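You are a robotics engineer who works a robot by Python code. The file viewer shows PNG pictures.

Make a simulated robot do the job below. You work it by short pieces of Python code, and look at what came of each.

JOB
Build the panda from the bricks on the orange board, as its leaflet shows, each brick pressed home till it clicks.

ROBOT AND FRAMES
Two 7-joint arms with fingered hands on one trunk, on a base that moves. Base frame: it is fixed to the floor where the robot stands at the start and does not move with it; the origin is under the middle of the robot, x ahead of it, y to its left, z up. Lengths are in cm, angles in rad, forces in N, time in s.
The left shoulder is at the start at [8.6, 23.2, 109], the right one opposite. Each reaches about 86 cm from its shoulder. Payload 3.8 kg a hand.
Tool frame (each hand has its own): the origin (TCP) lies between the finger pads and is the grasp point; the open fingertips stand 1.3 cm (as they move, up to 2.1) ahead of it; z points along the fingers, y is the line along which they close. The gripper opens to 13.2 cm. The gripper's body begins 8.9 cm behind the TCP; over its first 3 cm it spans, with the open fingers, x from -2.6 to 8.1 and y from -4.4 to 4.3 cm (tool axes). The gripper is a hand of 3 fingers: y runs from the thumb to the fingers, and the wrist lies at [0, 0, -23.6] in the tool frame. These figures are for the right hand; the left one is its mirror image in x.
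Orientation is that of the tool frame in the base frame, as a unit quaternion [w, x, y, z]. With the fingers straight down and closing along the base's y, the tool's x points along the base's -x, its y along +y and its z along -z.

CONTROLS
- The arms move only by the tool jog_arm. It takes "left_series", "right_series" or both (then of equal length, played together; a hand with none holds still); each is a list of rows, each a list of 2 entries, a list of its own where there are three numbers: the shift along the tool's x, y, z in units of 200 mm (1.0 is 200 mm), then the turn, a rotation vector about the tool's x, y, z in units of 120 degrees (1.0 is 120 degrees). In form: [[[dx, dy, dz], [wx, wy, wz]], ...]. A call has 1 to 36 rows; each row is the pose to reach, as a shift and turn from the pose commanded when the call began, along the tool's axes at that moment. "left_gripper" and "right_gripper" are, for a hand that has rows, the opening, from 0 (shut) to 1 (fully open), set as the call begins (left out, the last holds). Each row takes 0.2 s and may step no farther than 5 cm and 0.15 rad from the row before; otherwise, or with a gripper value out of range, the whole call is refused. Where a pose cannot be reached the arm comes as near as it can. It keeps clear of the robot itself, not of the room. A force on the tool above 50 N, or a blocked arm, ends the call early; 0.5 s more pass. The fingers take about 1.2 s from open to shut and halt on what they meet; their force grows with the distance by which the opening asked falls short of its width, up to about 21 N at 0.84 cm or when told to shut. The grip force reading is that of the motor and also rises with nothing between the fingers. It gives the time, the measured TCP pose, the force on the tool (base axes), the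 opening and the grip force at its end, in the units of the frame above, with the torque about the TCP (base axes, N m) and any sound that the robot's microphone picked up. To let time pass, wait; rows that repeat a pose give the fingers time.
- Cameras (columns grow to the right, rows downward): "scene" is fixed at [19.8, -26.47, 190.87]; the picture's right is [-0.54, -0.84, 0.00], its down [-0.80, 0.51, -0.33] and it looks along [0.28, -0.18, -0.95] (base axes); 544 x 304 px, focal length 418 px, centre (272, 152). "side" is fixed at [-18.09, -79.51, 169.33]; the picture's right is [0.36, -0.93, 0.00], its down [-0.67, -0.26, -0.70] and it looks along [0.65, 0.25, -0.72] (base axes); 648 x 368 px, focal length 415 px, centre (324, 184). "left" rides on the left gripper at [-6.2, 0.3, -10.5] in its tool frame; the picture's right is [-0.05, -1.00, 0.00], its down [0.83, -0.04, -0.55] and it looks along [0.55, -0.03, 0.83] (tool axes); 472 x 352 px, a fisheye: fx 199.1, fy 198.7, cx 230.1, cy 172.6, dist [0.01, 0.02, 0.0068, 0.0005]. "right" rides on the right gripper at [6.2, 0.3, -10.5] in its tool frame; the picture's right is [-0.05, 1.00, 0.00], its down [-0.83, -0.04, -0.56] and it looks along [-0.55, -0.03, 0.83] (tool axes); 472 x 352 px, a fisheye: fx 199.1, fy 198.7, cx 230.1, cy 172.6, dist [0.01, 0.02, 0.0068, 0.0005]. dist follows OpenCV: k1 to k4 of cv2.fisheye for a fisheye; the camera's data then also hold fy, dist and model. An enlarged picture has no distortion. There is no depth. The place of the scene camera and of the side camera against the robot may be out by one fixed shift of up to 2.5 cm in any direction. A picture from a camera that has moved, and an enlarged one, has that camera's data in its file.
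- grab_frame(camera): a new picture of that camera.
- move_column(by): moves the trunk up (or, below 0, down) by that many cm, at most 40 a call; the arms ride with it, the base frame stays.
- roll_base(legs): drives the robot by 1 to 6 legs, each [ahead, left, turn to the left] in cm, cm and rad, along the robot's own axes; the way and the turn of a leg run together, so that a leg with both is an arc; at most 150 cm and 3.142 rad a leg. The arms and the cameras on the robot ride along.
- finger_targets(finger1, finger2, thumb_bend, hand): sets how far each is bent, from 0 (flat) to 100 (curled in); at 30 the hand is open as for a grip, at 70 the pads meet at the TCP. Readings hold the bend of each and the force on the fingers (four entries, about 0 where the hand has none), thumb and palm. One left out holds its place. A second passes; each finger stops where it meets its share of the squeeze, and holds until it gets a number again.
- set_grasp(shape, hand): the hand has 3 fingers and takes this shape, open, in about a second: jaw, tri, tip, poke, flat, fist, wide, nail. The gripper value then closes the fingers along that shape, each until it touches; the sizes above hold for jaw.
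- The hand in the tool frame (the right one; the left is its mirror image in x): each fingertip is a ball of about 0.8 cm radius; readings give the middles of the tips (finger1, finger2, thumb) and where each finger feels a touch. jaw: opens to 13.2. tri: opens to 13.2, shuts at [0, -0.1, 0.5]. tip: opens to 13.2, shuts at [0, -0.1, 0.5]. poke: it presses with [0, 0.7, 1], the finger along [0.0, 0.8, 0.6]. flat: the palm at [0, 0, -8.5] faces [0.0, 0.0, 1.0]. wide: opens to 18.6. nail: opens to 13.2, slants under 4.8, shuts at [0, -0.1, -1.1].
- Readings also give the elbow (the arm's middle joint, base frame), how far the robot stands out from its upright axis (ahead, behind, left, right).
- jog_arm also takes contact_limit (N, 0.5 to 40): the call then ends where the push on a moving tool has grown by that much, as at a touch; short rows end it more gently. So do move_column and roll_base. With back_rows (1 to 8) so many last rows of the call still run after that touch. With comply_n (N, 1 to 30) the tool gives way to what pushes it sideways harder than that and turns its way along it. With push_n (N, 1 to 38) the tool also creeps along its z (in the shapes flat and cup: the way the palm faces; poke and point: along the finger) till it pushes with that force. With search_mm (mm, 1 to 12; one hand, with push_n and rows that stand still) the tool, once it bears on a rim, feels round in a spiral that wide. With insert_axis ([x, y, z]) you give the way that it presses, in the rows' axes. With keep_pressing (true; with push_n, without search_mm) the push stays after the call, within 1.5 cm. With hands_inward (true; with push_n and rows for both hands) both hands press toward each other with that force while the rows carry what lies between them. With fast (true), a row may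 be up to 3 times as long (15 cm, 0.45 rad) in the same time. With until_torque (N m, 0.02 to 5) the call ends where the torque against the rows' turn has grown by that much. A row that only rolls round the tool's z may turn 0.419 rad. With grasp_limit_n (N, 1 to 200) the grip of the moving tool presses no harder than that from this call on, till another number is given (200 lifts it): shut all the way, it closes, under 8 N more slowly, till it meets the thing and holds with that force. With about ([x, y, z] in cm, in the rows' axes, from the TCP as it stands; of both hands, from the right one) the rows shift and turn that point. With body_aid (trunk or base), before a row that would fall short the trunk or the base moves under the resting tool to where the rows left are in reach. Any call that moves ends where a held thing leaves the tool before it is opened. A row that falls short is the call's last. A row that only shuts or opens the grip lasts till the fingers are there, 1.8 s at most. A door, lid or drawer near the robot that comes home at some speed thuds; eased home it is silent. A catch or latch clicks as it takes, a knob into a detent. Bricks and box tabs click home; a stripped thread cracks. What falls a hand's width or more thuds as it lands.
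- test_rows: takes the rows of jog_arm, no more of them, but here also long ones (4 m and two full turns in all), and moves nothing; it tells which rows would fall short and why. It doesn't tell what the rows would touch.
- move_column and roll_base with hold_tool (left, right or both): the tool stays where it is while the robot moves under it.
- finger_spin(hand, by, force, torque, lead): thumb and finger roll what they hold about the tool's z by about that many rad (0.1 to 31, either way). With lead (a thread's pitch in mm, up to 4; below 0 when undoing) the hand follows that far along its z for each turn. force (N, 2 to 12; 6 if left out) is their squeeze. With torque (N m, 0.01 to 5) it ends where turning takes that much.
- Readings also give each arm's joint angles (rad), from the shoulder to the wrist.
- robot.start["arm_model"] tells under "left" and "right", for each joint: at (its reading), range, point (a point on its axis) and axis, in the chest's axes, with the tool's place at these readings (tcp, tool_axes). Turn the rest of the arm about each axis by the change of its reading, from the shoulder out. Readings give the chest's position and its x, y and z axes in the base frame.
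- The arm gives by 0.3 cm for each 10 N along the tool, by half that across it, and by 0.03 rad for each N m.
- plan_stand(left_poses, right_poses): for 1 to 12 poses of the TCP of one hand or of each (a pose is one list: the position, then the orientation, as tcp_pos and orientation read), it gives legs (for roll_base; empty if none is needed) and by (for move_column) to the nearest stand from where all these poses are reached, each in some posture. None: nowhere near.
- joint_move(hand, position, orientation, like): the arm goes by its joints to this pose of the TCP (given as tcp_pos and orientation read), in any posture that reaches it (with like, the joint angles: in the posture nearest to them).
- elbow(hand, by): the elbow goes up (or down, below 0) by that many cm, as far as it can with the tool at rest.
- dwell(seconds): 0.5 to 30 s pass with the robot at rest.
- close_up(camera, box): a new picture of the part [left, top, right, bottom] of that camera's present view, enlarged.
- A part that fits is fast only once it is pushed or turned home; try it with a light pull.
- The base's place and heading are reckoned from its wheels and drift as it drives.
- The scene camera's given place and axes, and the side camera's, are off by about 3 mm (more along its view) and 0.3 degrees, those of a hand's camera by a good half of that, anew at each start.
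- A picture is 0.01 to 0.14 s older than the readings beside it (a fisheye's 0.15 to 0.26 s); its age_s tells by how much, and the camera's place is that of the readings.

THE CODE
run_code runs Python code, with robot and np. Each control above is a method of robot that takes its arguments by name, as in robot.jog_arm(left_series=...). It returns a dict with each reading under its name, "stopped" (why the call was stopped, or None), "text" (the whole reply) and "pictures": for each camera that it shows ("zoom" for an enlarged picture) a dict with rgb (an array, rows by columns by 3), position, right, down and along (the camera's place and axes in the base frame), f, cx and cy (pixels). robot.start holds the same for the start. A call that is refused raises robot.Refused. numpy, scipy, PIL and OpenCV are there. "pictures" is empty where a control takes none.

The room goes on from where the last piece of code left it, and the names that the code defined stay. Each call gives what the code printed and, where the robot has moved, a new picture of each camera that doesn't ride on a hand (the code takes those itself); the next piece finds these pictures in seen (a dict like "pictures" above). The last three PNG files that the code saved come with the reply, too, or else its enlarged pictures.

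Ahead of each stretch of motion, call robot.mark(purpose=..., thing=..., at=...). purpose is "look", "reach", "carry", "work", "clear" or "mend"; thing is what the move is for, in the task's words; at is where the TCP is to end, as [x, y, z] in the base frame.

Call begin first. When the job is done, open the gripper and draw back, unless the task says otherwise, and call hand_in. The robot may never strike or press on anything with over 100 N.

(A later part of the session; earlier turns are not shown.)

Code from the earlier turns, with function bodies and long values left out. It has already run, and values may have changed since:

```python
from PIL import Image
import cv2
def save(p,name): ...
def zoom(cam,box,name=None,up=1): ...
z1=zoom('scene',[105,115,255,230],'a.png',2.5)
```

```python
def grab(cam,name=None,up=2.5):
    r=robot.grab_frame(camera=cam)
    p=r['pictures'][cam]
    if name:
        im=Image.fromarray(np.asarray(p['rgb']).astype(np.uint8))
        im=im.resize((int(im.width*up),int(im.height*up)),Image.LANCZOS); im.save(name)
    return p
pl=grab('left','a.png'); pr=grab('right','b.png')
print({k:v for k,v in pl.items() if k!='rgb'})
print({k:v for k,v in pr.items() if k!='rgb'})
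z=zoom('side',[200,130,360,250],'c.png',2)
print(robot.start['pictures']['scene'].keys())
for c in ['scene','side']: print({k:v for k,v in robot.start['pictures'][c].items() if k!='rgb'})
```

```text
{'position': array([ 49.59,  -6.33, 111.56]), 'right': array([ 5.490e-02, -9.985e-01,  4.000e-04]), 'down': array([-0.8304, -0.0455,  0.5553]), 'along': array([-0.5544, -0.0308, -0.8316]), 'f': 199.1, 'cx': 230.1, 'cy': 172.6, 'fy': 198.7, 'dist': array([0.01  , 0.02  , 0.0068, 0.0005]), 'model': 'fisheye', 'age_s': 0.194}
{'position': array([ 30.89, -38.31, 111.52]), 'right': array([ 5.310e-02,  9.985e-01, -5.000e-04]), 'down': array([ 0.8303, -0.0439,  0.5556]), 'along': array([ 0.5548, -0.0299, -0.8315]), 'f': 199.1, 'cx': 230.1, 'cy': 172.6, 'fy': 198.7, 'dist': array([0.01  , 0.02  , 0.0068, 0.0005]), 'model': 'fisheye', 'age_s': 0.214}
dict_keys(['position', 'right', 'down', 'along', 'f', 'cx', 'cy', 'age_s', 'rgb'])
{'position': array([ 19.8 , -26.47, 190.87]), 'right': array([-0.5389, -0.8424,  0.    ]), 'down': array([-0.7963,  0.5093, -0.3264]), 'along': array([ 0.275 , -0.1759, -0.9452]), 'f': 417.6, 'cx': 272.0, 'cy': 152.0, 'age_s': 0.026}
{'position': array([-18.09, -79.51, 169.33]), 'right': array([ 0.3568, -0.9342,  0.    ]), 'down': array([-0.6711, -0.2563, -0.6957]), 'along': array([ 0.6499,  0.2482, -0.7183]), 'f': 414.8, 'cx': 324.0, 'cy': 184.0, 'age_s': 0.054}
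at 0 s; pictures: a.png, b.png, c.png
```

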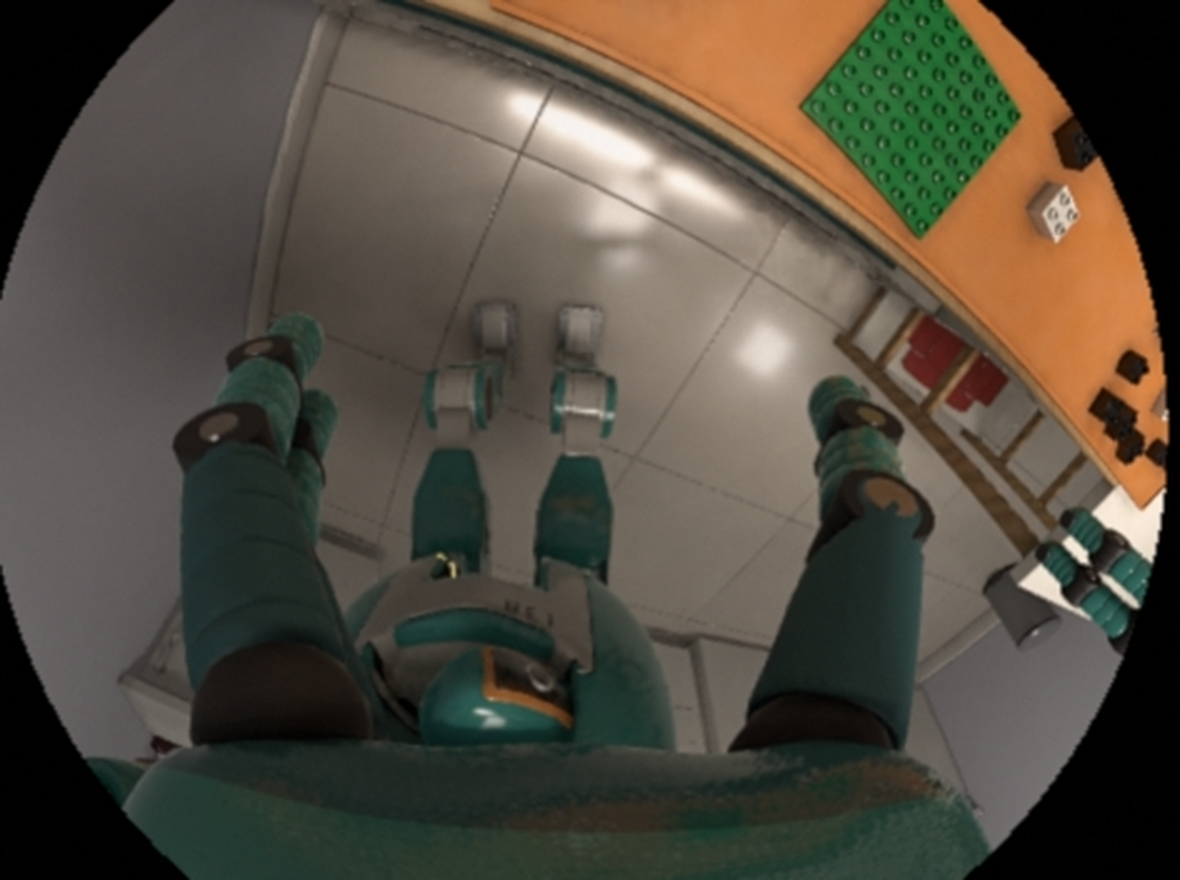

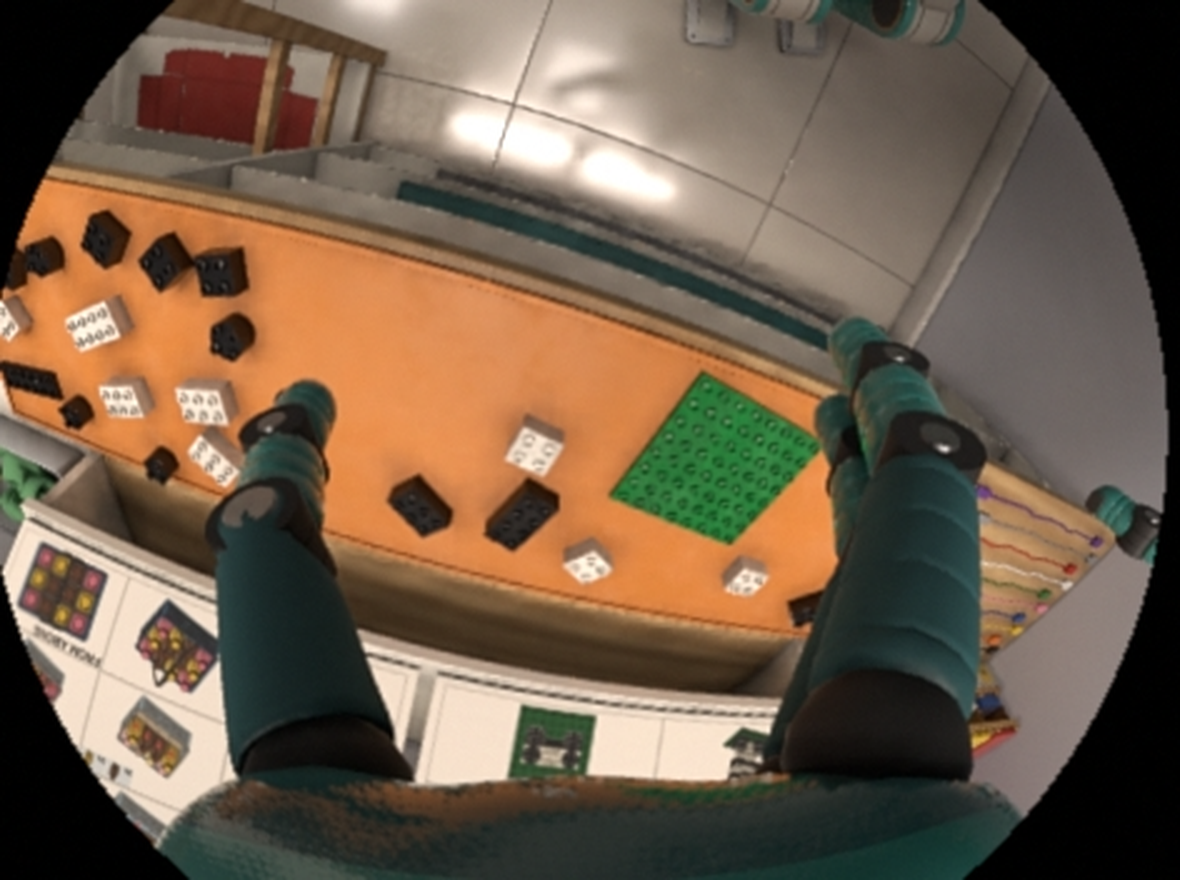

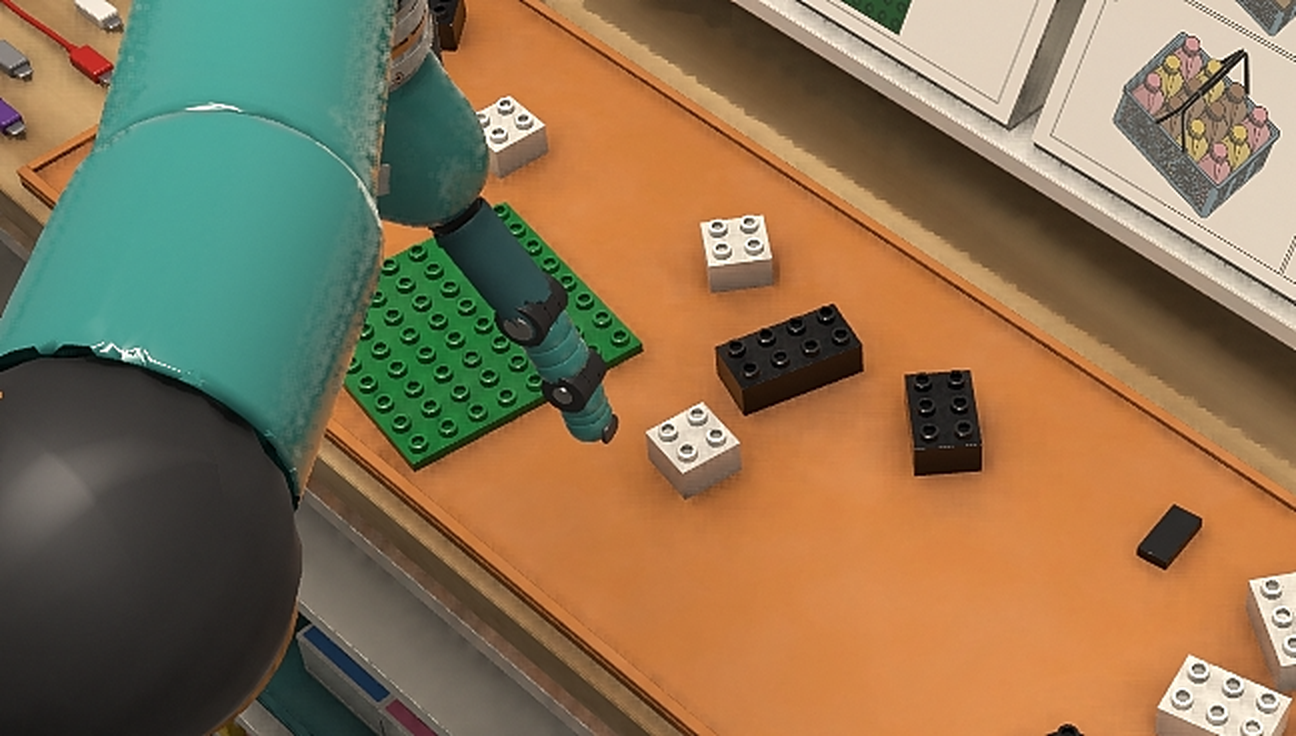

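```python
import pickle, os
from scipy.spatial.transform import Rotation as Rot
from scipy.optimize import least_squares
np.set_printoptions(precision=3,suppress=True,linewidth=160)
def camR(p):
    R=np.array([p['right'],p['down'],p['along']],float)
    U,S,Vt=np.linalg.svd(R); return U@Vt
def proj(p,X):
    X=np.asarray(X,float); c=(X-p['position'])@camR(p).T
    if p.get('model')=='fisheye':
        r=np.hypot(c[...,0],c[...,1]); th=np.arctan2(r,c[...,2]); k=p['dist']
        td=th*(1+k[0]*th**2+k[1]*th**4+k[2]*th**6+k[3]*th**8)
        return np.stack([p['f']*td*c[...,0]/r+p['cx'],p['fy']*td*c[...,1]/r+p['cy']],-1)
    return np.stack([p['f']*c[...,0]/c[...,2]+p['cx'],p.get('fy',p['f'])*c[...,1]/c[...,2]+p['cy']],-1)
def ray(p,uv):
    uv=np.asarray(uv,float)
    x=(uv[...,0]-p['cx'])/p['f']; y=(uv[...,1]-p['cy'])/p.get('fy',p['f'])
    if p.get('model')=='fisheye':
        td=np.hypot(x,y); th=td.copy(); k=p['dist']
        for _ in range(20):
            f=th*(1+k[0]*th**2+k[1]*th**4+k[2]*th**6+k[3]*th**8)-td
            df=1+3*k[0]*th**2+5*k[1]*th**4+7*k[2]*th**6+9*k[3]*th**8
            th=th-f/df
        d=np.stack([np.sin(th)*x/td,np.sin(th)*y/td,np.cos(th)],-1)
    else: d=np.stack([x,y,np.ones_like(x)],-1)
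    d=d/np.linalg.norm(d,axis=-1,keepdims=True)
    return d@camR(p)
def onz(p,uv,z):
    d=ray(p,uv); t=(z-p['position'][2])/d[...,2]
    return p['position']+d*t[...,None]
def tri(obs):
    A=np.zeros((3,3));b=np.zeros(3)
    for p,uv in obs:
        d=ray(p,uv);M=np.eye(3)-np.outer(d,d);A+=M;b+=M@p['position']
    X=np.linalg.solve(A,b)
    return X,[float(np.linalg.norm(np.cross(X-p['position'],ray(p,uv)))) for p,uv in obs]
zs=zoom('side',[200,130,360,250])
# plate corner studs
print('scene-side',tri([(z1,np.array([1009,565])/2.5),(zs,np.array([419,440])/2)]))
print('scene-side',tri([(z1,np.array([1012,300])/2.5),(zs,np.array([619,336])/2)]))
print('left-right',tri([(pl,np.array([922,238])/2.5),(pr,np.array([703,371])/2.5)]))
print('left-right',tri([(pl,np.array([1022,116])/2.5),(pr,np.array([610,495])/2.5)]))
zr=zoom('right',[225,135,345,225],'a.png',2.5)
zl=zoom('left',[310,0,440,100],'b.png',2.5)
print({k:v for k,v in zr.items() if k!='rgb'},zr['rgb'].shape)
print({k:v for k,v in zl.items() if k!='rgb'})
zp=zoom('scene',[165,155,255,208],'c.png',2.5)
print({k:v for k,v in zp.items() if k!='rgb'})
```

```text
scene-side (array([ 46.309, -30.125,  81.659]), [0.2292117684482674, 0.229211768448267])
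scene-side (array([ 55.8  , -35.881,  81.581]), [0.09495461837750296, 0.09495461837752144])
left-right (array([ 46.673, -30.377,  81.296]), [0.19081117812726428, 0.19081117812726847])
left-right (array([ 57.441, -36.956,  81.281]), [0.06292429328188771, 0.06292429328186995])
{'position': array([ 30.89, -38.31, 111.52]), 'right': array([ 0.053,  0.999, -0.001]), 'down': array([ 0.83 , -0.044,  0.556]), 'along': array([ 0.555, -0.03 , -0.832]), 'f': 684.5, 'cx': 17.9, 'cy': 205.5, 'age_s': 0.214} (472, 472, 3)
{'position': array([ 49.59,  -6.33, 111.56]), 'right': array([ 0.055, -0.999,  0.   ]), 'down': array([-0.83 , -0.045,  0.555]), 'along': array([-0.554, -0.031, -0.832]), 'f': 271.1, 'cx': -109.6, 'cy': 581.3, 'age_s': 0.194}
{'position': array([ 19.8 , -26.47, 190.87]), 'right': array([-0.539, -0.842,  0.   ]), 'down': array([-0.796,  0.509, -0.326]), 'along': array([ 0.275, -0.176, -0.945]), 'f': 2395.4, 'cx': 627.6, 'cy': -17.2, 'age_s': 0.026}
at 0 s; pictures: a.png, b.png, c.png
```

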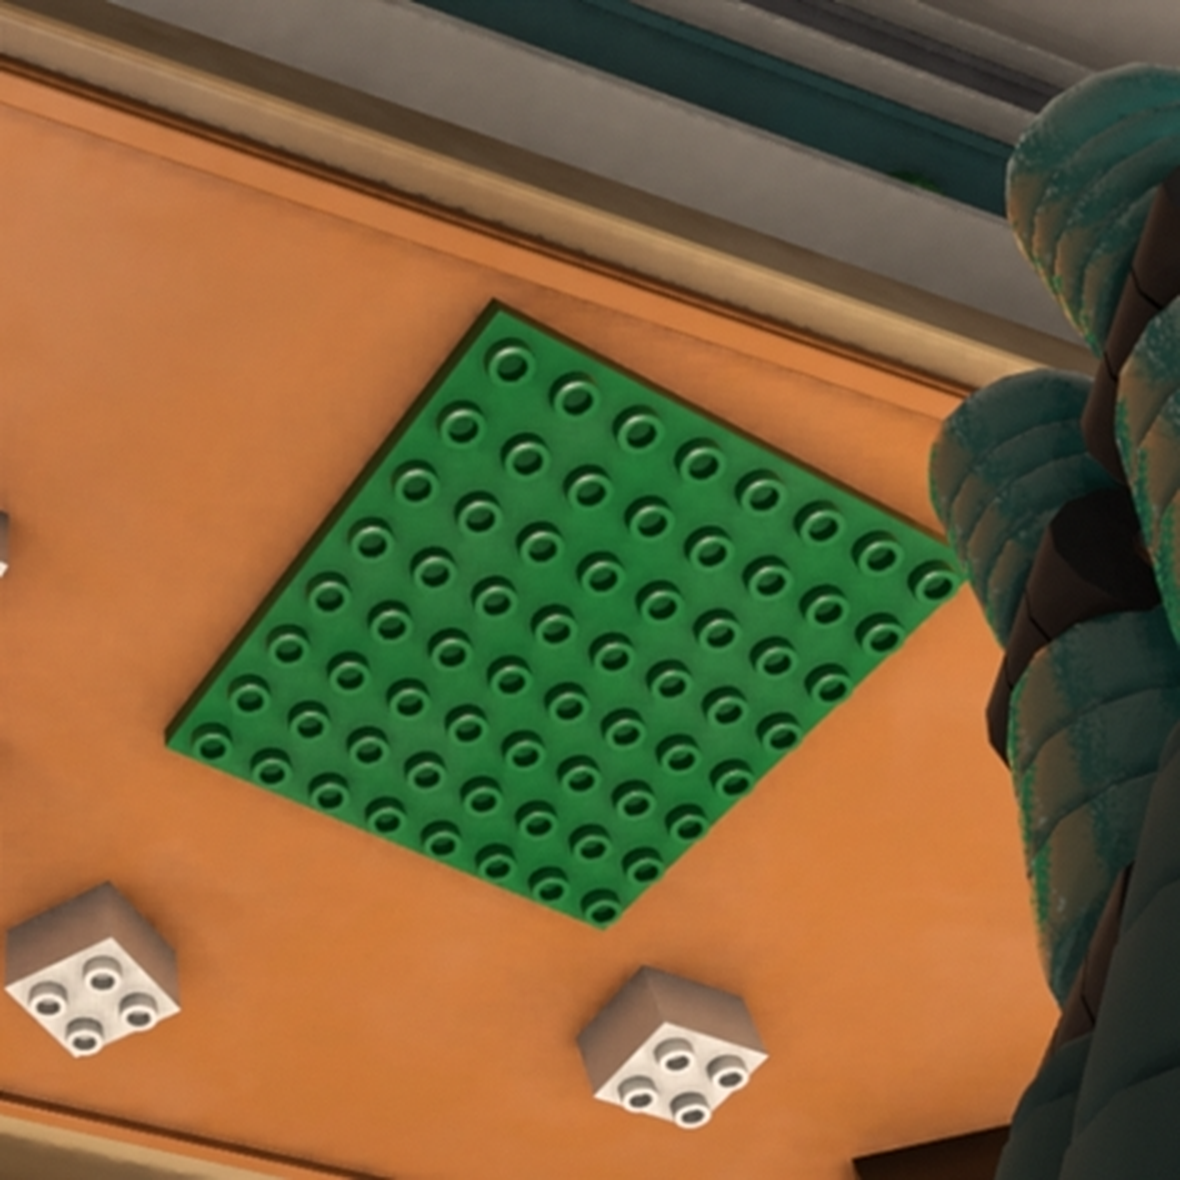

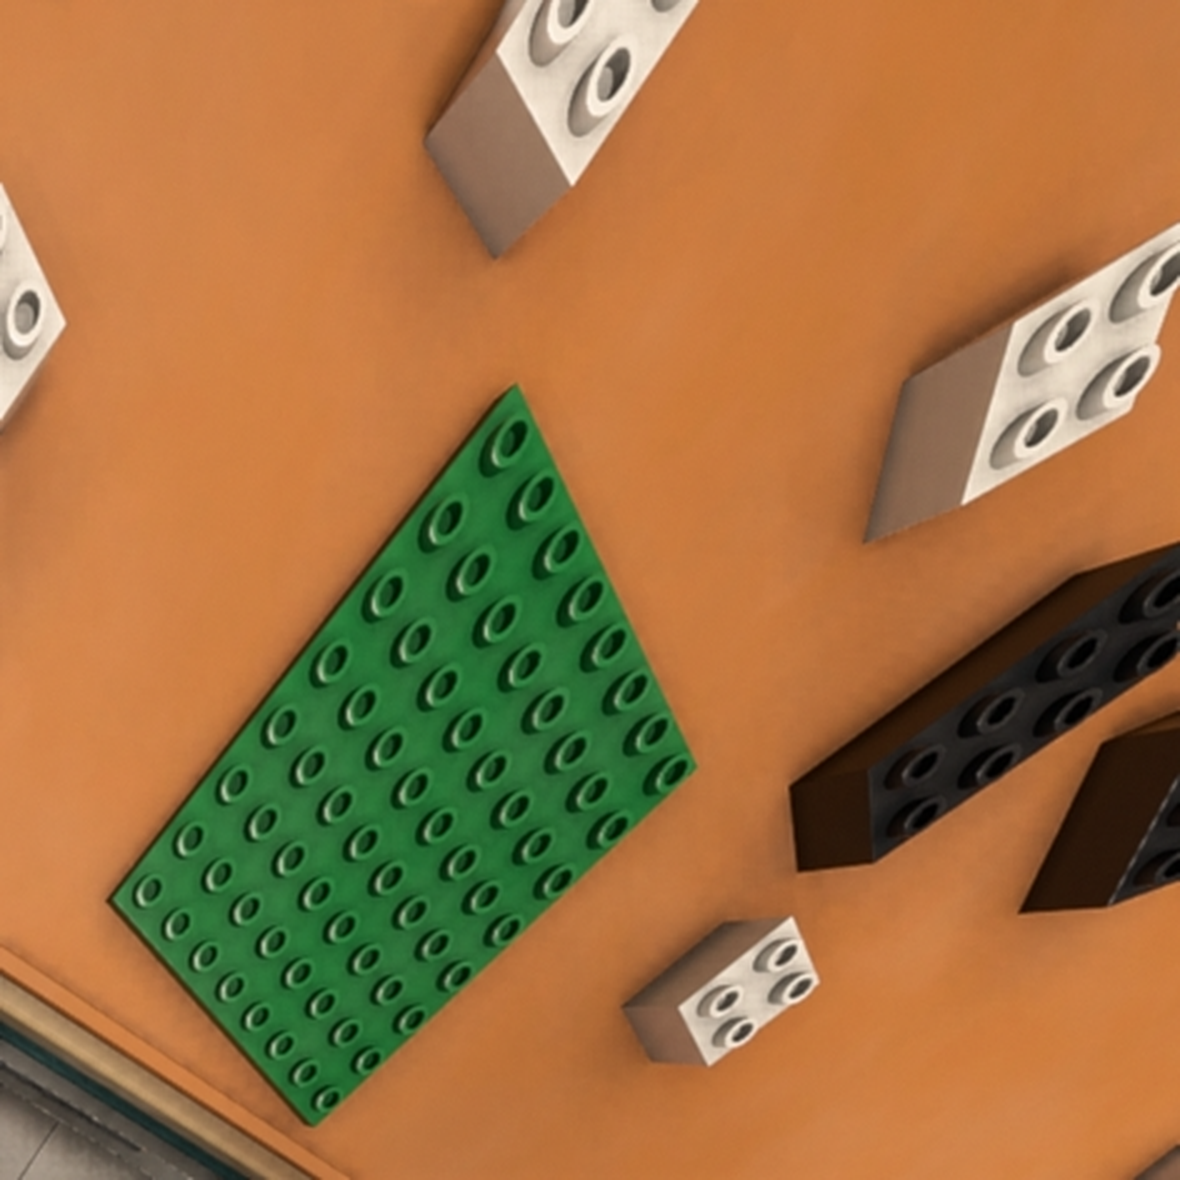

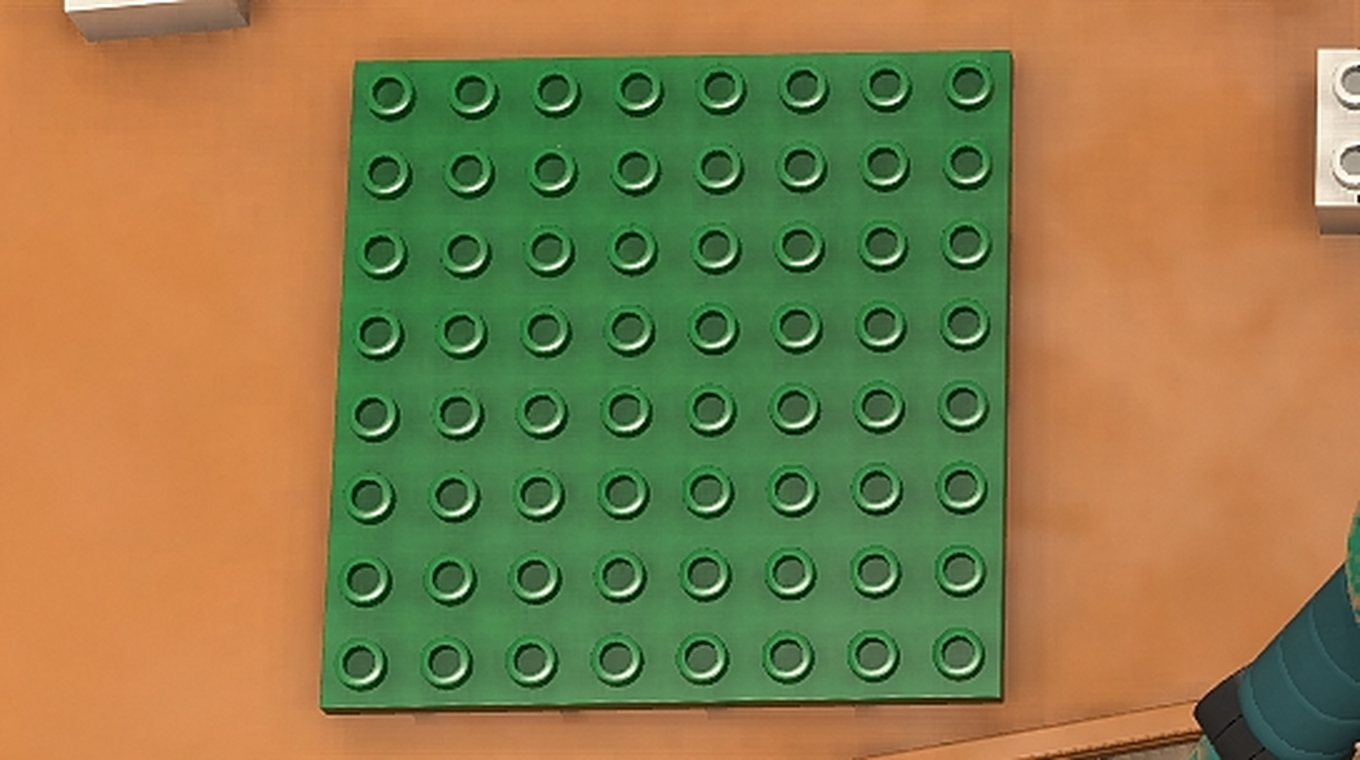

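```python
P=1.6
def plate_pts(ij,x,y,z,yaw):
    # yaw: direction of v (towards the back); u to the right
    v=np.array([np.cos(yaw),np.sin(yaw),0]);u=np.array([np.sin(yaw),-np.cos(yaw),0])
    ij=np.asarray(ij,float)
    return np.array([x,y,z])+np.outer((ij[:,0]-3.5)*P,u)+np.outer((ij[:,1]-3.5)*P,v)
ij=[(0,0),(7,0),(7,7),(0,7)]
obs={'scene':(zp,np.array([(362,662),(959,653),(969,86),(390,93)])/2.5),
'right':(zr,np.array([(934,585),(511,365),(212,746),(602,910)])/2.5),
'left':(zl,np.array([(149,890),(328,1100),(673,773),(511,438)])/2.5)}
for k,(p,uv) in obs.items():
    s=least_squares(lambda q:(proj(p,plate_pts(ij,*q))-uv).ravel(),[54,-28,81.5,-0.54])
    print(k,s.x,np.degrees(s.x[3]),np.abs(s.fun).max())
for i in range(4): print(tri([(obs['right'][0],obs['right'][1][i]),(obs['left'][0],obs['left'][1][i])]))
za=zoom('right',[175,140,255,220],'a.png',2.5)
zb=zoom('side',[320,190,428,251],'b.png',2.2)
zc=zoom('side',[400,260,508,321],'c.png',2.2)
```

```text
scene [ 54.191 -28.118  80.334  -0.554] -31.721090411764788 0.3528968346335333
right [ 55.28  -28.203  81.997  -0.548] -31.418557215267814 0.2971424030004073
left [ 55.356 -28.199  81.821  -0.549] -31.460290250217913 0.048850260846620586
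(array([ 53.489, -20.465,  81.902]), [4.5613478804166595e-05, 4.56134787945857e-05])
(array([ 47.654, -30.02 ,  81.856]), [0.006329306780091315, 0.006329306780080746])
(array([ 57.225, -35.877,  81.872]), [0.03343622813045933, 0.03343622813047799])
(array([ 63.039, -26.3  ,  81.919]), [0.027154934456346452, 0.027154934456357076])
at 0 s; pictures: a.png, b.png, c.png
```

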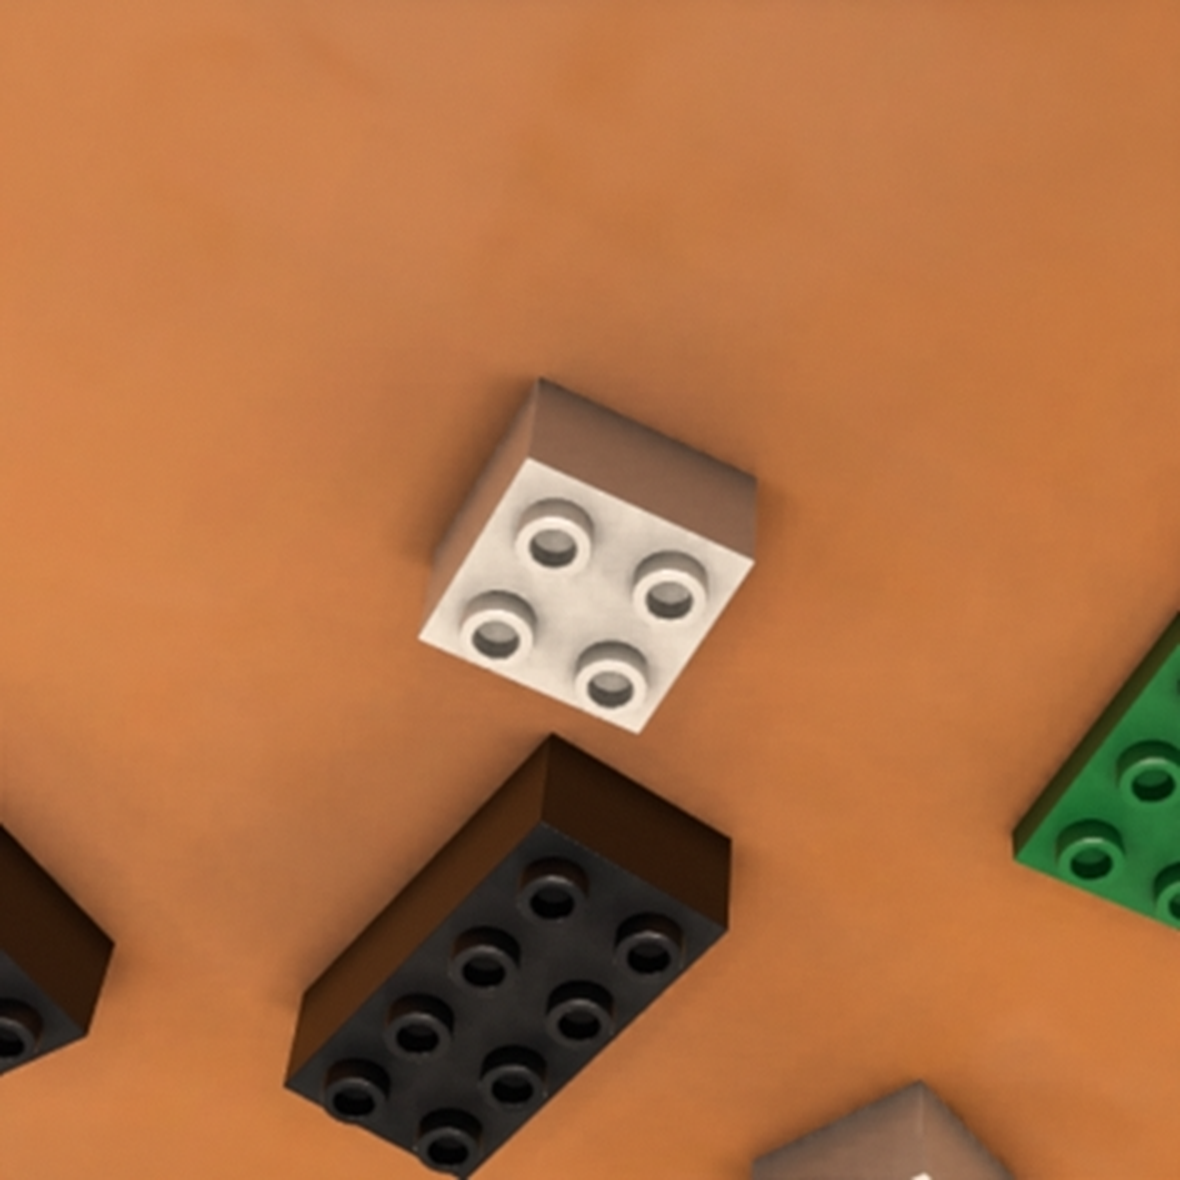

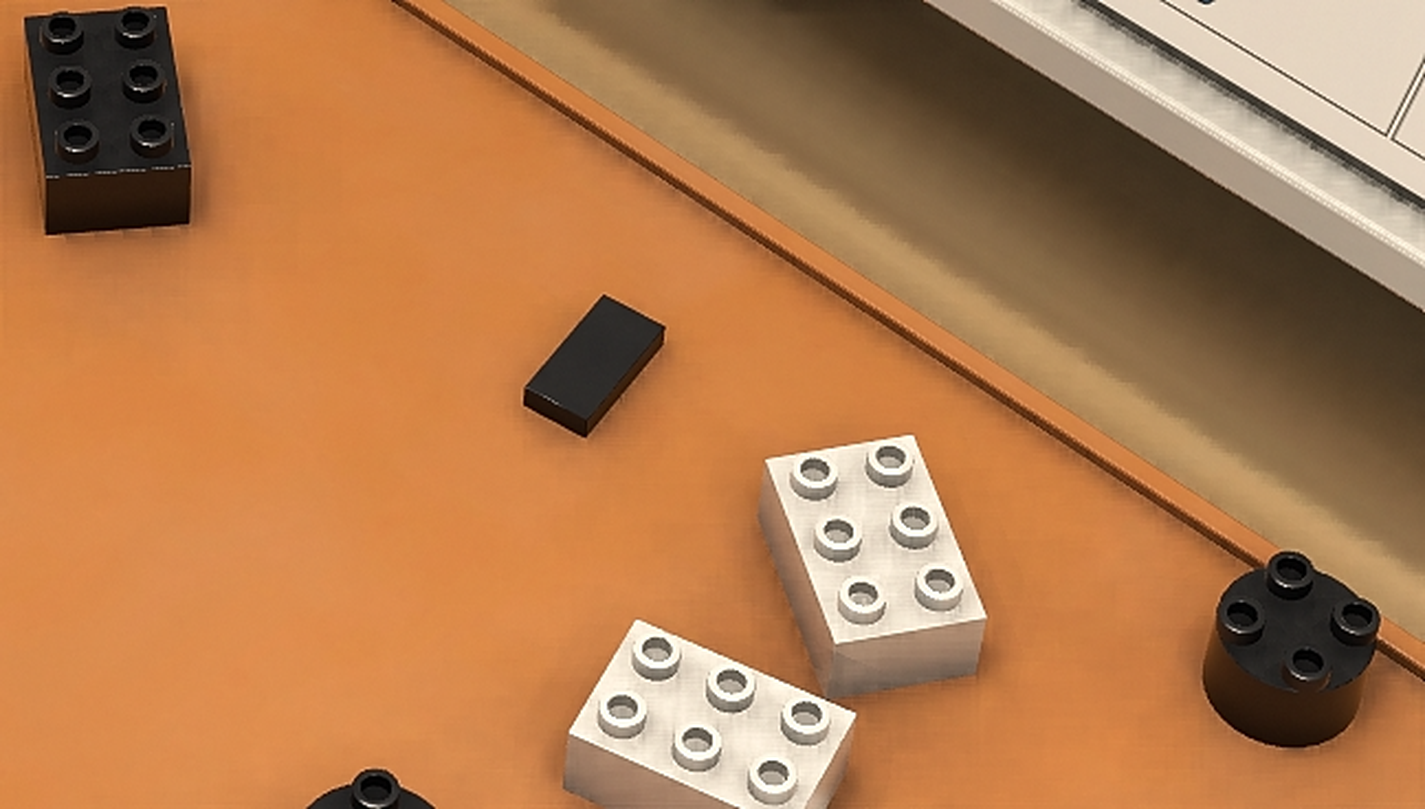

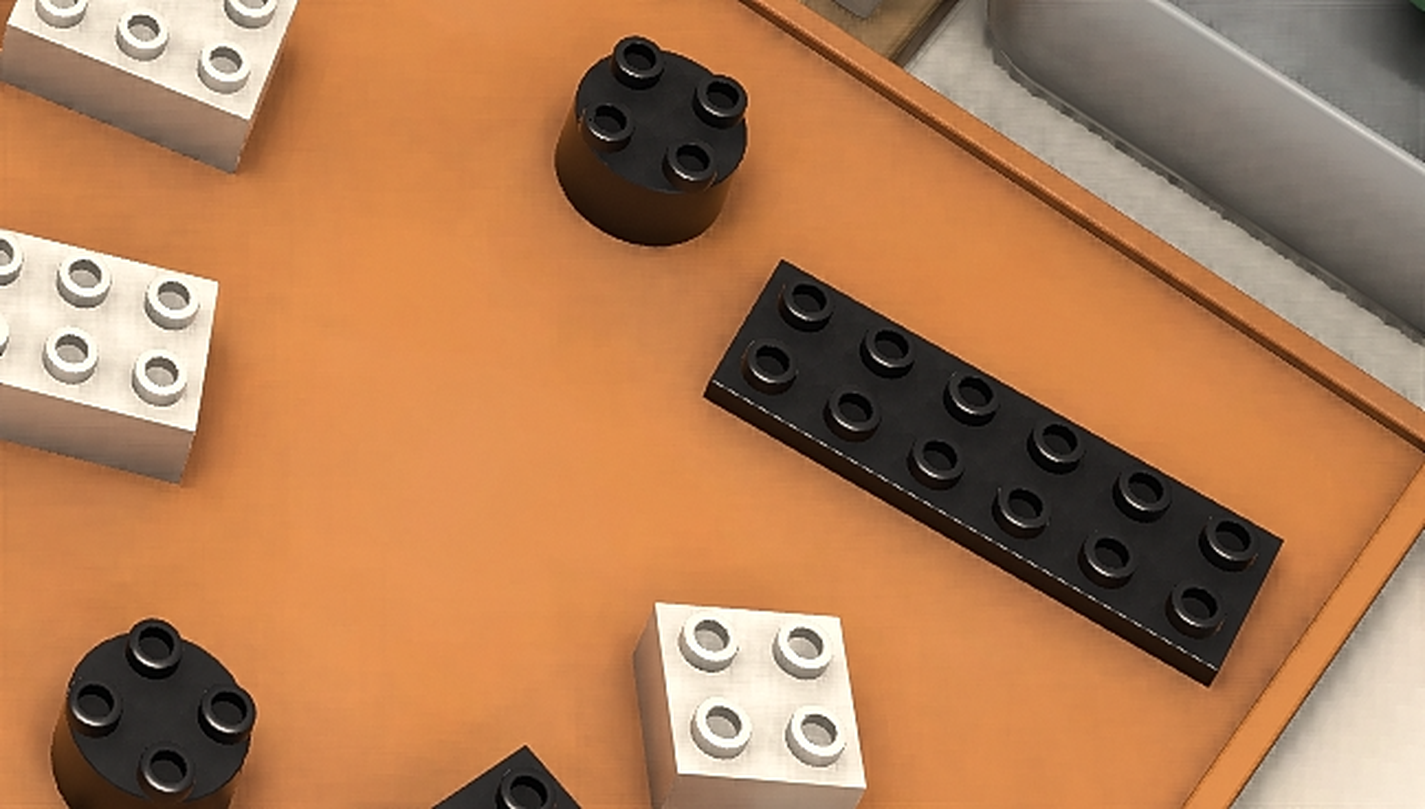

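```python
from scipy.ndimage import map_coordinates, gaussian_filter
DIM=dict(gap=0.01,sh=0.36,ro=0.48,ri=0.30)
def Rz(a): return np.array([[np.cos(a),-np.sin(a),0],[np.sin(a),np.cos(a),0],[0,0,1.]])
class B:
    # local frame: origin at the middle of the bottom, x has nx studs, y has ny studs
    def __init__(s,name,nx,ny,h=1.92,round_=False,studs=True,pos=(0,0,0),yaw=0.,col='w'):
        s.name=name;s.nx=nx;s.ny=ny;s.h=h;s.round=round_;s.studs=studs;s.p=np.array(pos,float);s.R=Rz(yaw);s.col=col
    @property
    def yaw(s): return np.arctan2(s.R[1,0],s.R[0,0])
    def copy(s):
        b=B(s.name,s.nx,s.ny,s.h,s.round,s.studs,s.p,0,s.col);b.R=s.R.copy();return b
    def studxy(s): return np.array([((i-(s.nx-1)/2)*P,(j-(s.ny-1)/2)*P) for i in range(s.nx) for j in range(s.ny)]) if s.studs else np.zeros((0,2))
    def samples(s,step=0.15,dim=None,h=None):
        d=dim or DIM; h=s.h if h is None else h
        X=[];T=[];K=[]
        a=s.nx*P/2-d['gap'];b=s.ny*P/2-d['gap']
        def seg(p,q,k,n):
            p=np.array(p,float);q=np.array(q,float)
            for t in np.linspace(0.08,0.92,n): X.append(p+(q-p)*t);T.append((q-p)/np.linalg.norm(q-p));K.append(k)
        def circ(c,r,k,n):
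            for t in np.linspace(0,2*np.pi,n,endpoint=False):
                X.append(np.array(c)+r*np.array([np.cos(t),np.sin(t),0]));T.append([-np.sin(t),np.cos(t),0]);K.append(k)
        if s.round:
            circ((0,0,h),a,0,60);circ((0,0,0),a,1,60)
        else:
            C=[(a,b),(-a,b),(-a,-b),(a,-b)]
            for i in range(4):
                p=C[i];q=C[(i+1)%4];n=int((s.nx if i%2==0 else s.ny)*P/step)
                seg((*p,h),(*q,h),0,n);seg((*p,0),(*q,0),1,n)
                seg((*p,0),(*p,h),2,max(3,int(s.h/step)))
        for c in s.studxy():
            circ((*c,h+d['sh']),d['ro'],3,16);circ((*c,h+d['sh']),d['ri'],4,16)
        return np.array(X),np.array(T),np.array(K)
    def hit(s,O,X,shrink=0.03):
        # is the segment from O to X blocked by this brick
        o=(O-s.p)@s.R;x=(X-s.p)@s.R;d=x-o
        def slab(lo,hi):
            with np.errstate(divide='ignore',invalid='ignore'):
                t1=(lo-o)/d;t2=(hi-o)/d
            return np.minimum(t1,t2),np.maximum(t1,t2)
        def cyl(c,r,z0,z1):
            tn,tf=slab(np.array([-1e3,-1e3,z0]),np.array([1e3,1e3,z1]))
            oo=o[:2]-c;A=(d[:,:2]**2).sum(1);Bq=d[:,:2]@oo;Cq=oo@oo-r*r
            D=Bq*Bq-A*Cq;ok=D>0;sq=np.sqrt(np.maximum(D,0))
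            t0=np.maximum((-Bq-sq)/A,tn[:,2]);t1=np.minimum((-Bq+sq)/A,tf[:,2])
            return ok&(t0<t1)&(t0<1)&(t1>0)
        a=s.nx*P/2-DIM['gap']-shrink;b=s.ny*P/2-DIM['gap']-shrink
        if s.round: H=cyl(np.zeros(2),a,shrink,s.h-shrink)
        else:
            tn,tf=slab(np.array([-a,-b,shrink]),np.array([a,b,s.h-shrink]))
            t0=tn.max(1);t1=tf.min(1);H=(t0<t1)&(t0<1)&(t1>0)
        for c in s.studxy(): H|=cyl(c,DIM['ro']-shrink,s.h-shrink,s.h+DIM['sh']-shrink)
        return H
def prep(p):
    if '_g' not in p:
        im=np.asarray(p['rgb']).astype(np.float32)
        im=np.sqrt(im+4.)*16
        p['_g']=[gaussian_filter(im[...,c],0.7) for c in range(3)]
    return p['_g']
def find_edges(p,X,T,rng):
    G=prep(p);uv=proj(p,X);t=proj(p,X+0.01*T)-uv;t/=np.linalg.norm(t,axis=1,keepdims=True)+1e-12
    n=np.stack([-t[:,1],t[:,0]],1)
    s=np.arange(-rng-0.75,rng+0.76,0.25)
    prof=0
    pr_=[]
    for g in G:
        acc=0
        for k in (-1,0,1):
            pts=uv[:,None,:]+s[None,:,None]*n[:,None,:]+k*t[:,None,:]
            acc=acc+map_coordinates(g,[pts[...,1]-0.5,pts[...,0]-0.5],order=1,mode='nearest')
        pr_.append(acc/3)
    pr_=np.array(pr_);g=np.sqrt(((pr_[:,:,4:]-pr_[:,:,:-4])**2).mean(0));ss=s[2:-2]
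    pk=np.zeros_like(g,bool);pk[:,1:-1]=(g[:,1:-1]>=g[:,:-2])&(g[:,1:-1]>g[:,2:])
    sc=g*pk*np.exp(-0.5*(ss/(rng*0.8))**2)
    i=np.clip(sc.argmax(1),1,len(ss)-2);a=np.arange(len(i))
    den=g[a,i-1]-2*g[a,i]+g[a,i+1];off=np.where(den<-1e-9,0.5*(g[a,i-1]-g[a,i+1])/np.minimum(den,-1e-9),0)
    d=ss[i]+np.clip(off,-1,1)*0.25;st=g[a,i]*pk[a,i]
    H,W=G[0].shape
    ok=(uv[:,0]>3)&(uv[:,0]<W-3)&(uv[:,1]>3)&(uv[:,1]<H-3)&(st>3.0)
    return uv+d[:,None]*n,n,st,ok
def visible(p,X,occ,spheres=()):
    vis=((X-p['position'])@np.asarray(p['along']))>0.5
    for o in occ: vis&=~o.hit(p['position'],X)
    for c,r in spheres:
        d=X-p['position'];L=np.linalg.norm(d,axis=1);dn=d/L[:,None];t=np.clip(dn@(c-p['position']),0,L)
        vis&=np.linalg.norm(p['position']+dn*t[:,None]-c,axis=1)>r
    return vis
def apply(bs,q,c):
    dR=Rot.from_rotvec(q[3:6]).as_matrix()
    for b in bs: b.p=c+dR@(b.p-c)+q[:3]; b.R=dR@b.R
def fit(bs,pics,free=(0,1,2,5),occ=(),rngs=(8,5,3,2,2),spheres=(),kinds=(0,1,2,3,4),verbose=True,prior=None):
    # rigid fit of the bricks bs (changed in place)
    if isinstance(bs,B): bs=[bs]
    if isinstance(pics,dict): pics=[pics]
    free=list(free);loc=[b.samples() for b in bs]
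    for rng in rngs:
        X=np.vstack([l[0]@b.R.T+b.p for l,b in zip(loc,bs)]);T=np.vstack([l[1]@b.R.T for l,b in zip(loc,bs)]);K=np.concatenate([l[2] for l in loc])
        c=np.mean([b.p+b.R[:,2]*b.h/2 for b in bs],0);data=[];nv=0
        for p in pics:
            v=visible(p,X,list(bs)+list(occ),spheres)&np.isin(K,kinds)
            uv=proj(p,X);H,W=p['rgb'].shape[:2];v&=(uv[:,0]>3)&(uv[:,0]<W-3)&(uv[:,1]>3)&(uv[:,1]<H-3)
            if v.sum()<3: continue
            e,n,st,ok=find_edges(p,X[v],T[v],rng);nv+=v.sum()
            data.append((p,X[v][ok],e[ok],n[ok],np.sqrt(np.minimum(st[ok],20)/20)))
        def res(qq):
            q=np.zeros(6);q[free]=qq;dR=Rot.from_rotvec(q[3:]).as_matrix()
            return np.concatenate([((proj(p,(x-c)@dR.T+c+q[:3])-e)*n).sum(1)*w for p,x,e,n,w in data])
        s=least_squares(res,np.zeros(len(free)),loss='cauchy',f_scale=max(0.4,rng/5))
        q=np.zeros(6);q[free]=s.x;apply(bs,q,c)
    out=dict(n=len(s.fun),nv=int(nv),inl=float((np.abs(s.fun)<0.7).sum()/max(nv,1)),med=float(np.median(np.abs(s.fun))))
    if verbose: print(bs[0].name,bs[0].p,'yaw %.2f'%np.degrees(bs[0].yaw),'tilt',np.degrees(bs[0].R[:2,2]),{k:round(v,2) for k,v in out.items()})
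    return out
def overlay(p,bs,name,up=2.5,occ=(),spheres=(),crop=None):
    im=cv2.resize(np.asarray(p['rgb']).astype(np.uint8),None,fx=up,fy=up,interpolation=cv2.INTER_CUBIC)
    if isinstance(bs,B): bs=[bs]
    for b in bs:
        l=b.samples();X=l[0]@b.R.T+b.p;v=visible(p,X,list(bs)+list(occ),spheres)
        for u in proj(p,X[v])*up-0.5:
            if np.all(np.abs(u)<1e4): cv2.circle(im,(int(u[0]*16),int(u[1]*16)),16,(0,255,255) if b.col!='w' else (255,0,0),-1,cv2.LINE_AA,4)
    if name: Image.fromarray(im).save(name)
    return im
w=B('w22',2,2,pos=(0,0,80.9),yaw=-0.55)
c=onz(za,np.array([[527,458],[754,561],[638,734],[418,637]])/2.5,82.8);print(c)
w.p[:2]=c.mean(0)[:2]; d=c[3]-c[0]; w.R=Rz(np.arctan2(d[1],d[0]))
zl2=zoom('left',[400,60,450,110])
fit(w,[za,zl2]);overlay(za,w,'a.png');overlay(zl2,w,'b.png')
plate=B('plate',8,8,h=0.64,pos=(55.35,-28.17,80.89),yaw=-0.549,col='g')
fit(plate,[zr,zl],rngs=(3,2,2));overlay(zr,plate,'c.png')
```

```text
[[ 49.592 -42.853  82.8  ]
 [ 51.279 -40.185  82.8  ]
 [ 53.967 -41.88   82.8  ]
 [ 52.24  -44.542  82.8  ]]
w22 [ 51.805 -42.363  80.848] yaw -32.46 tilt [0. 0.] {'n': 519, 'nv': 577, 'inl': 0.62, 'med': 0.4}
plate [ 55.347 -28.156  80.998] yaw -31.41 tilt [0. 0.] {'n': 4892, 'nv': 5142, 'inl': 0.63, 'med': 0.47}
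at 0 s; pictures: a.png, b.png, c.png
```

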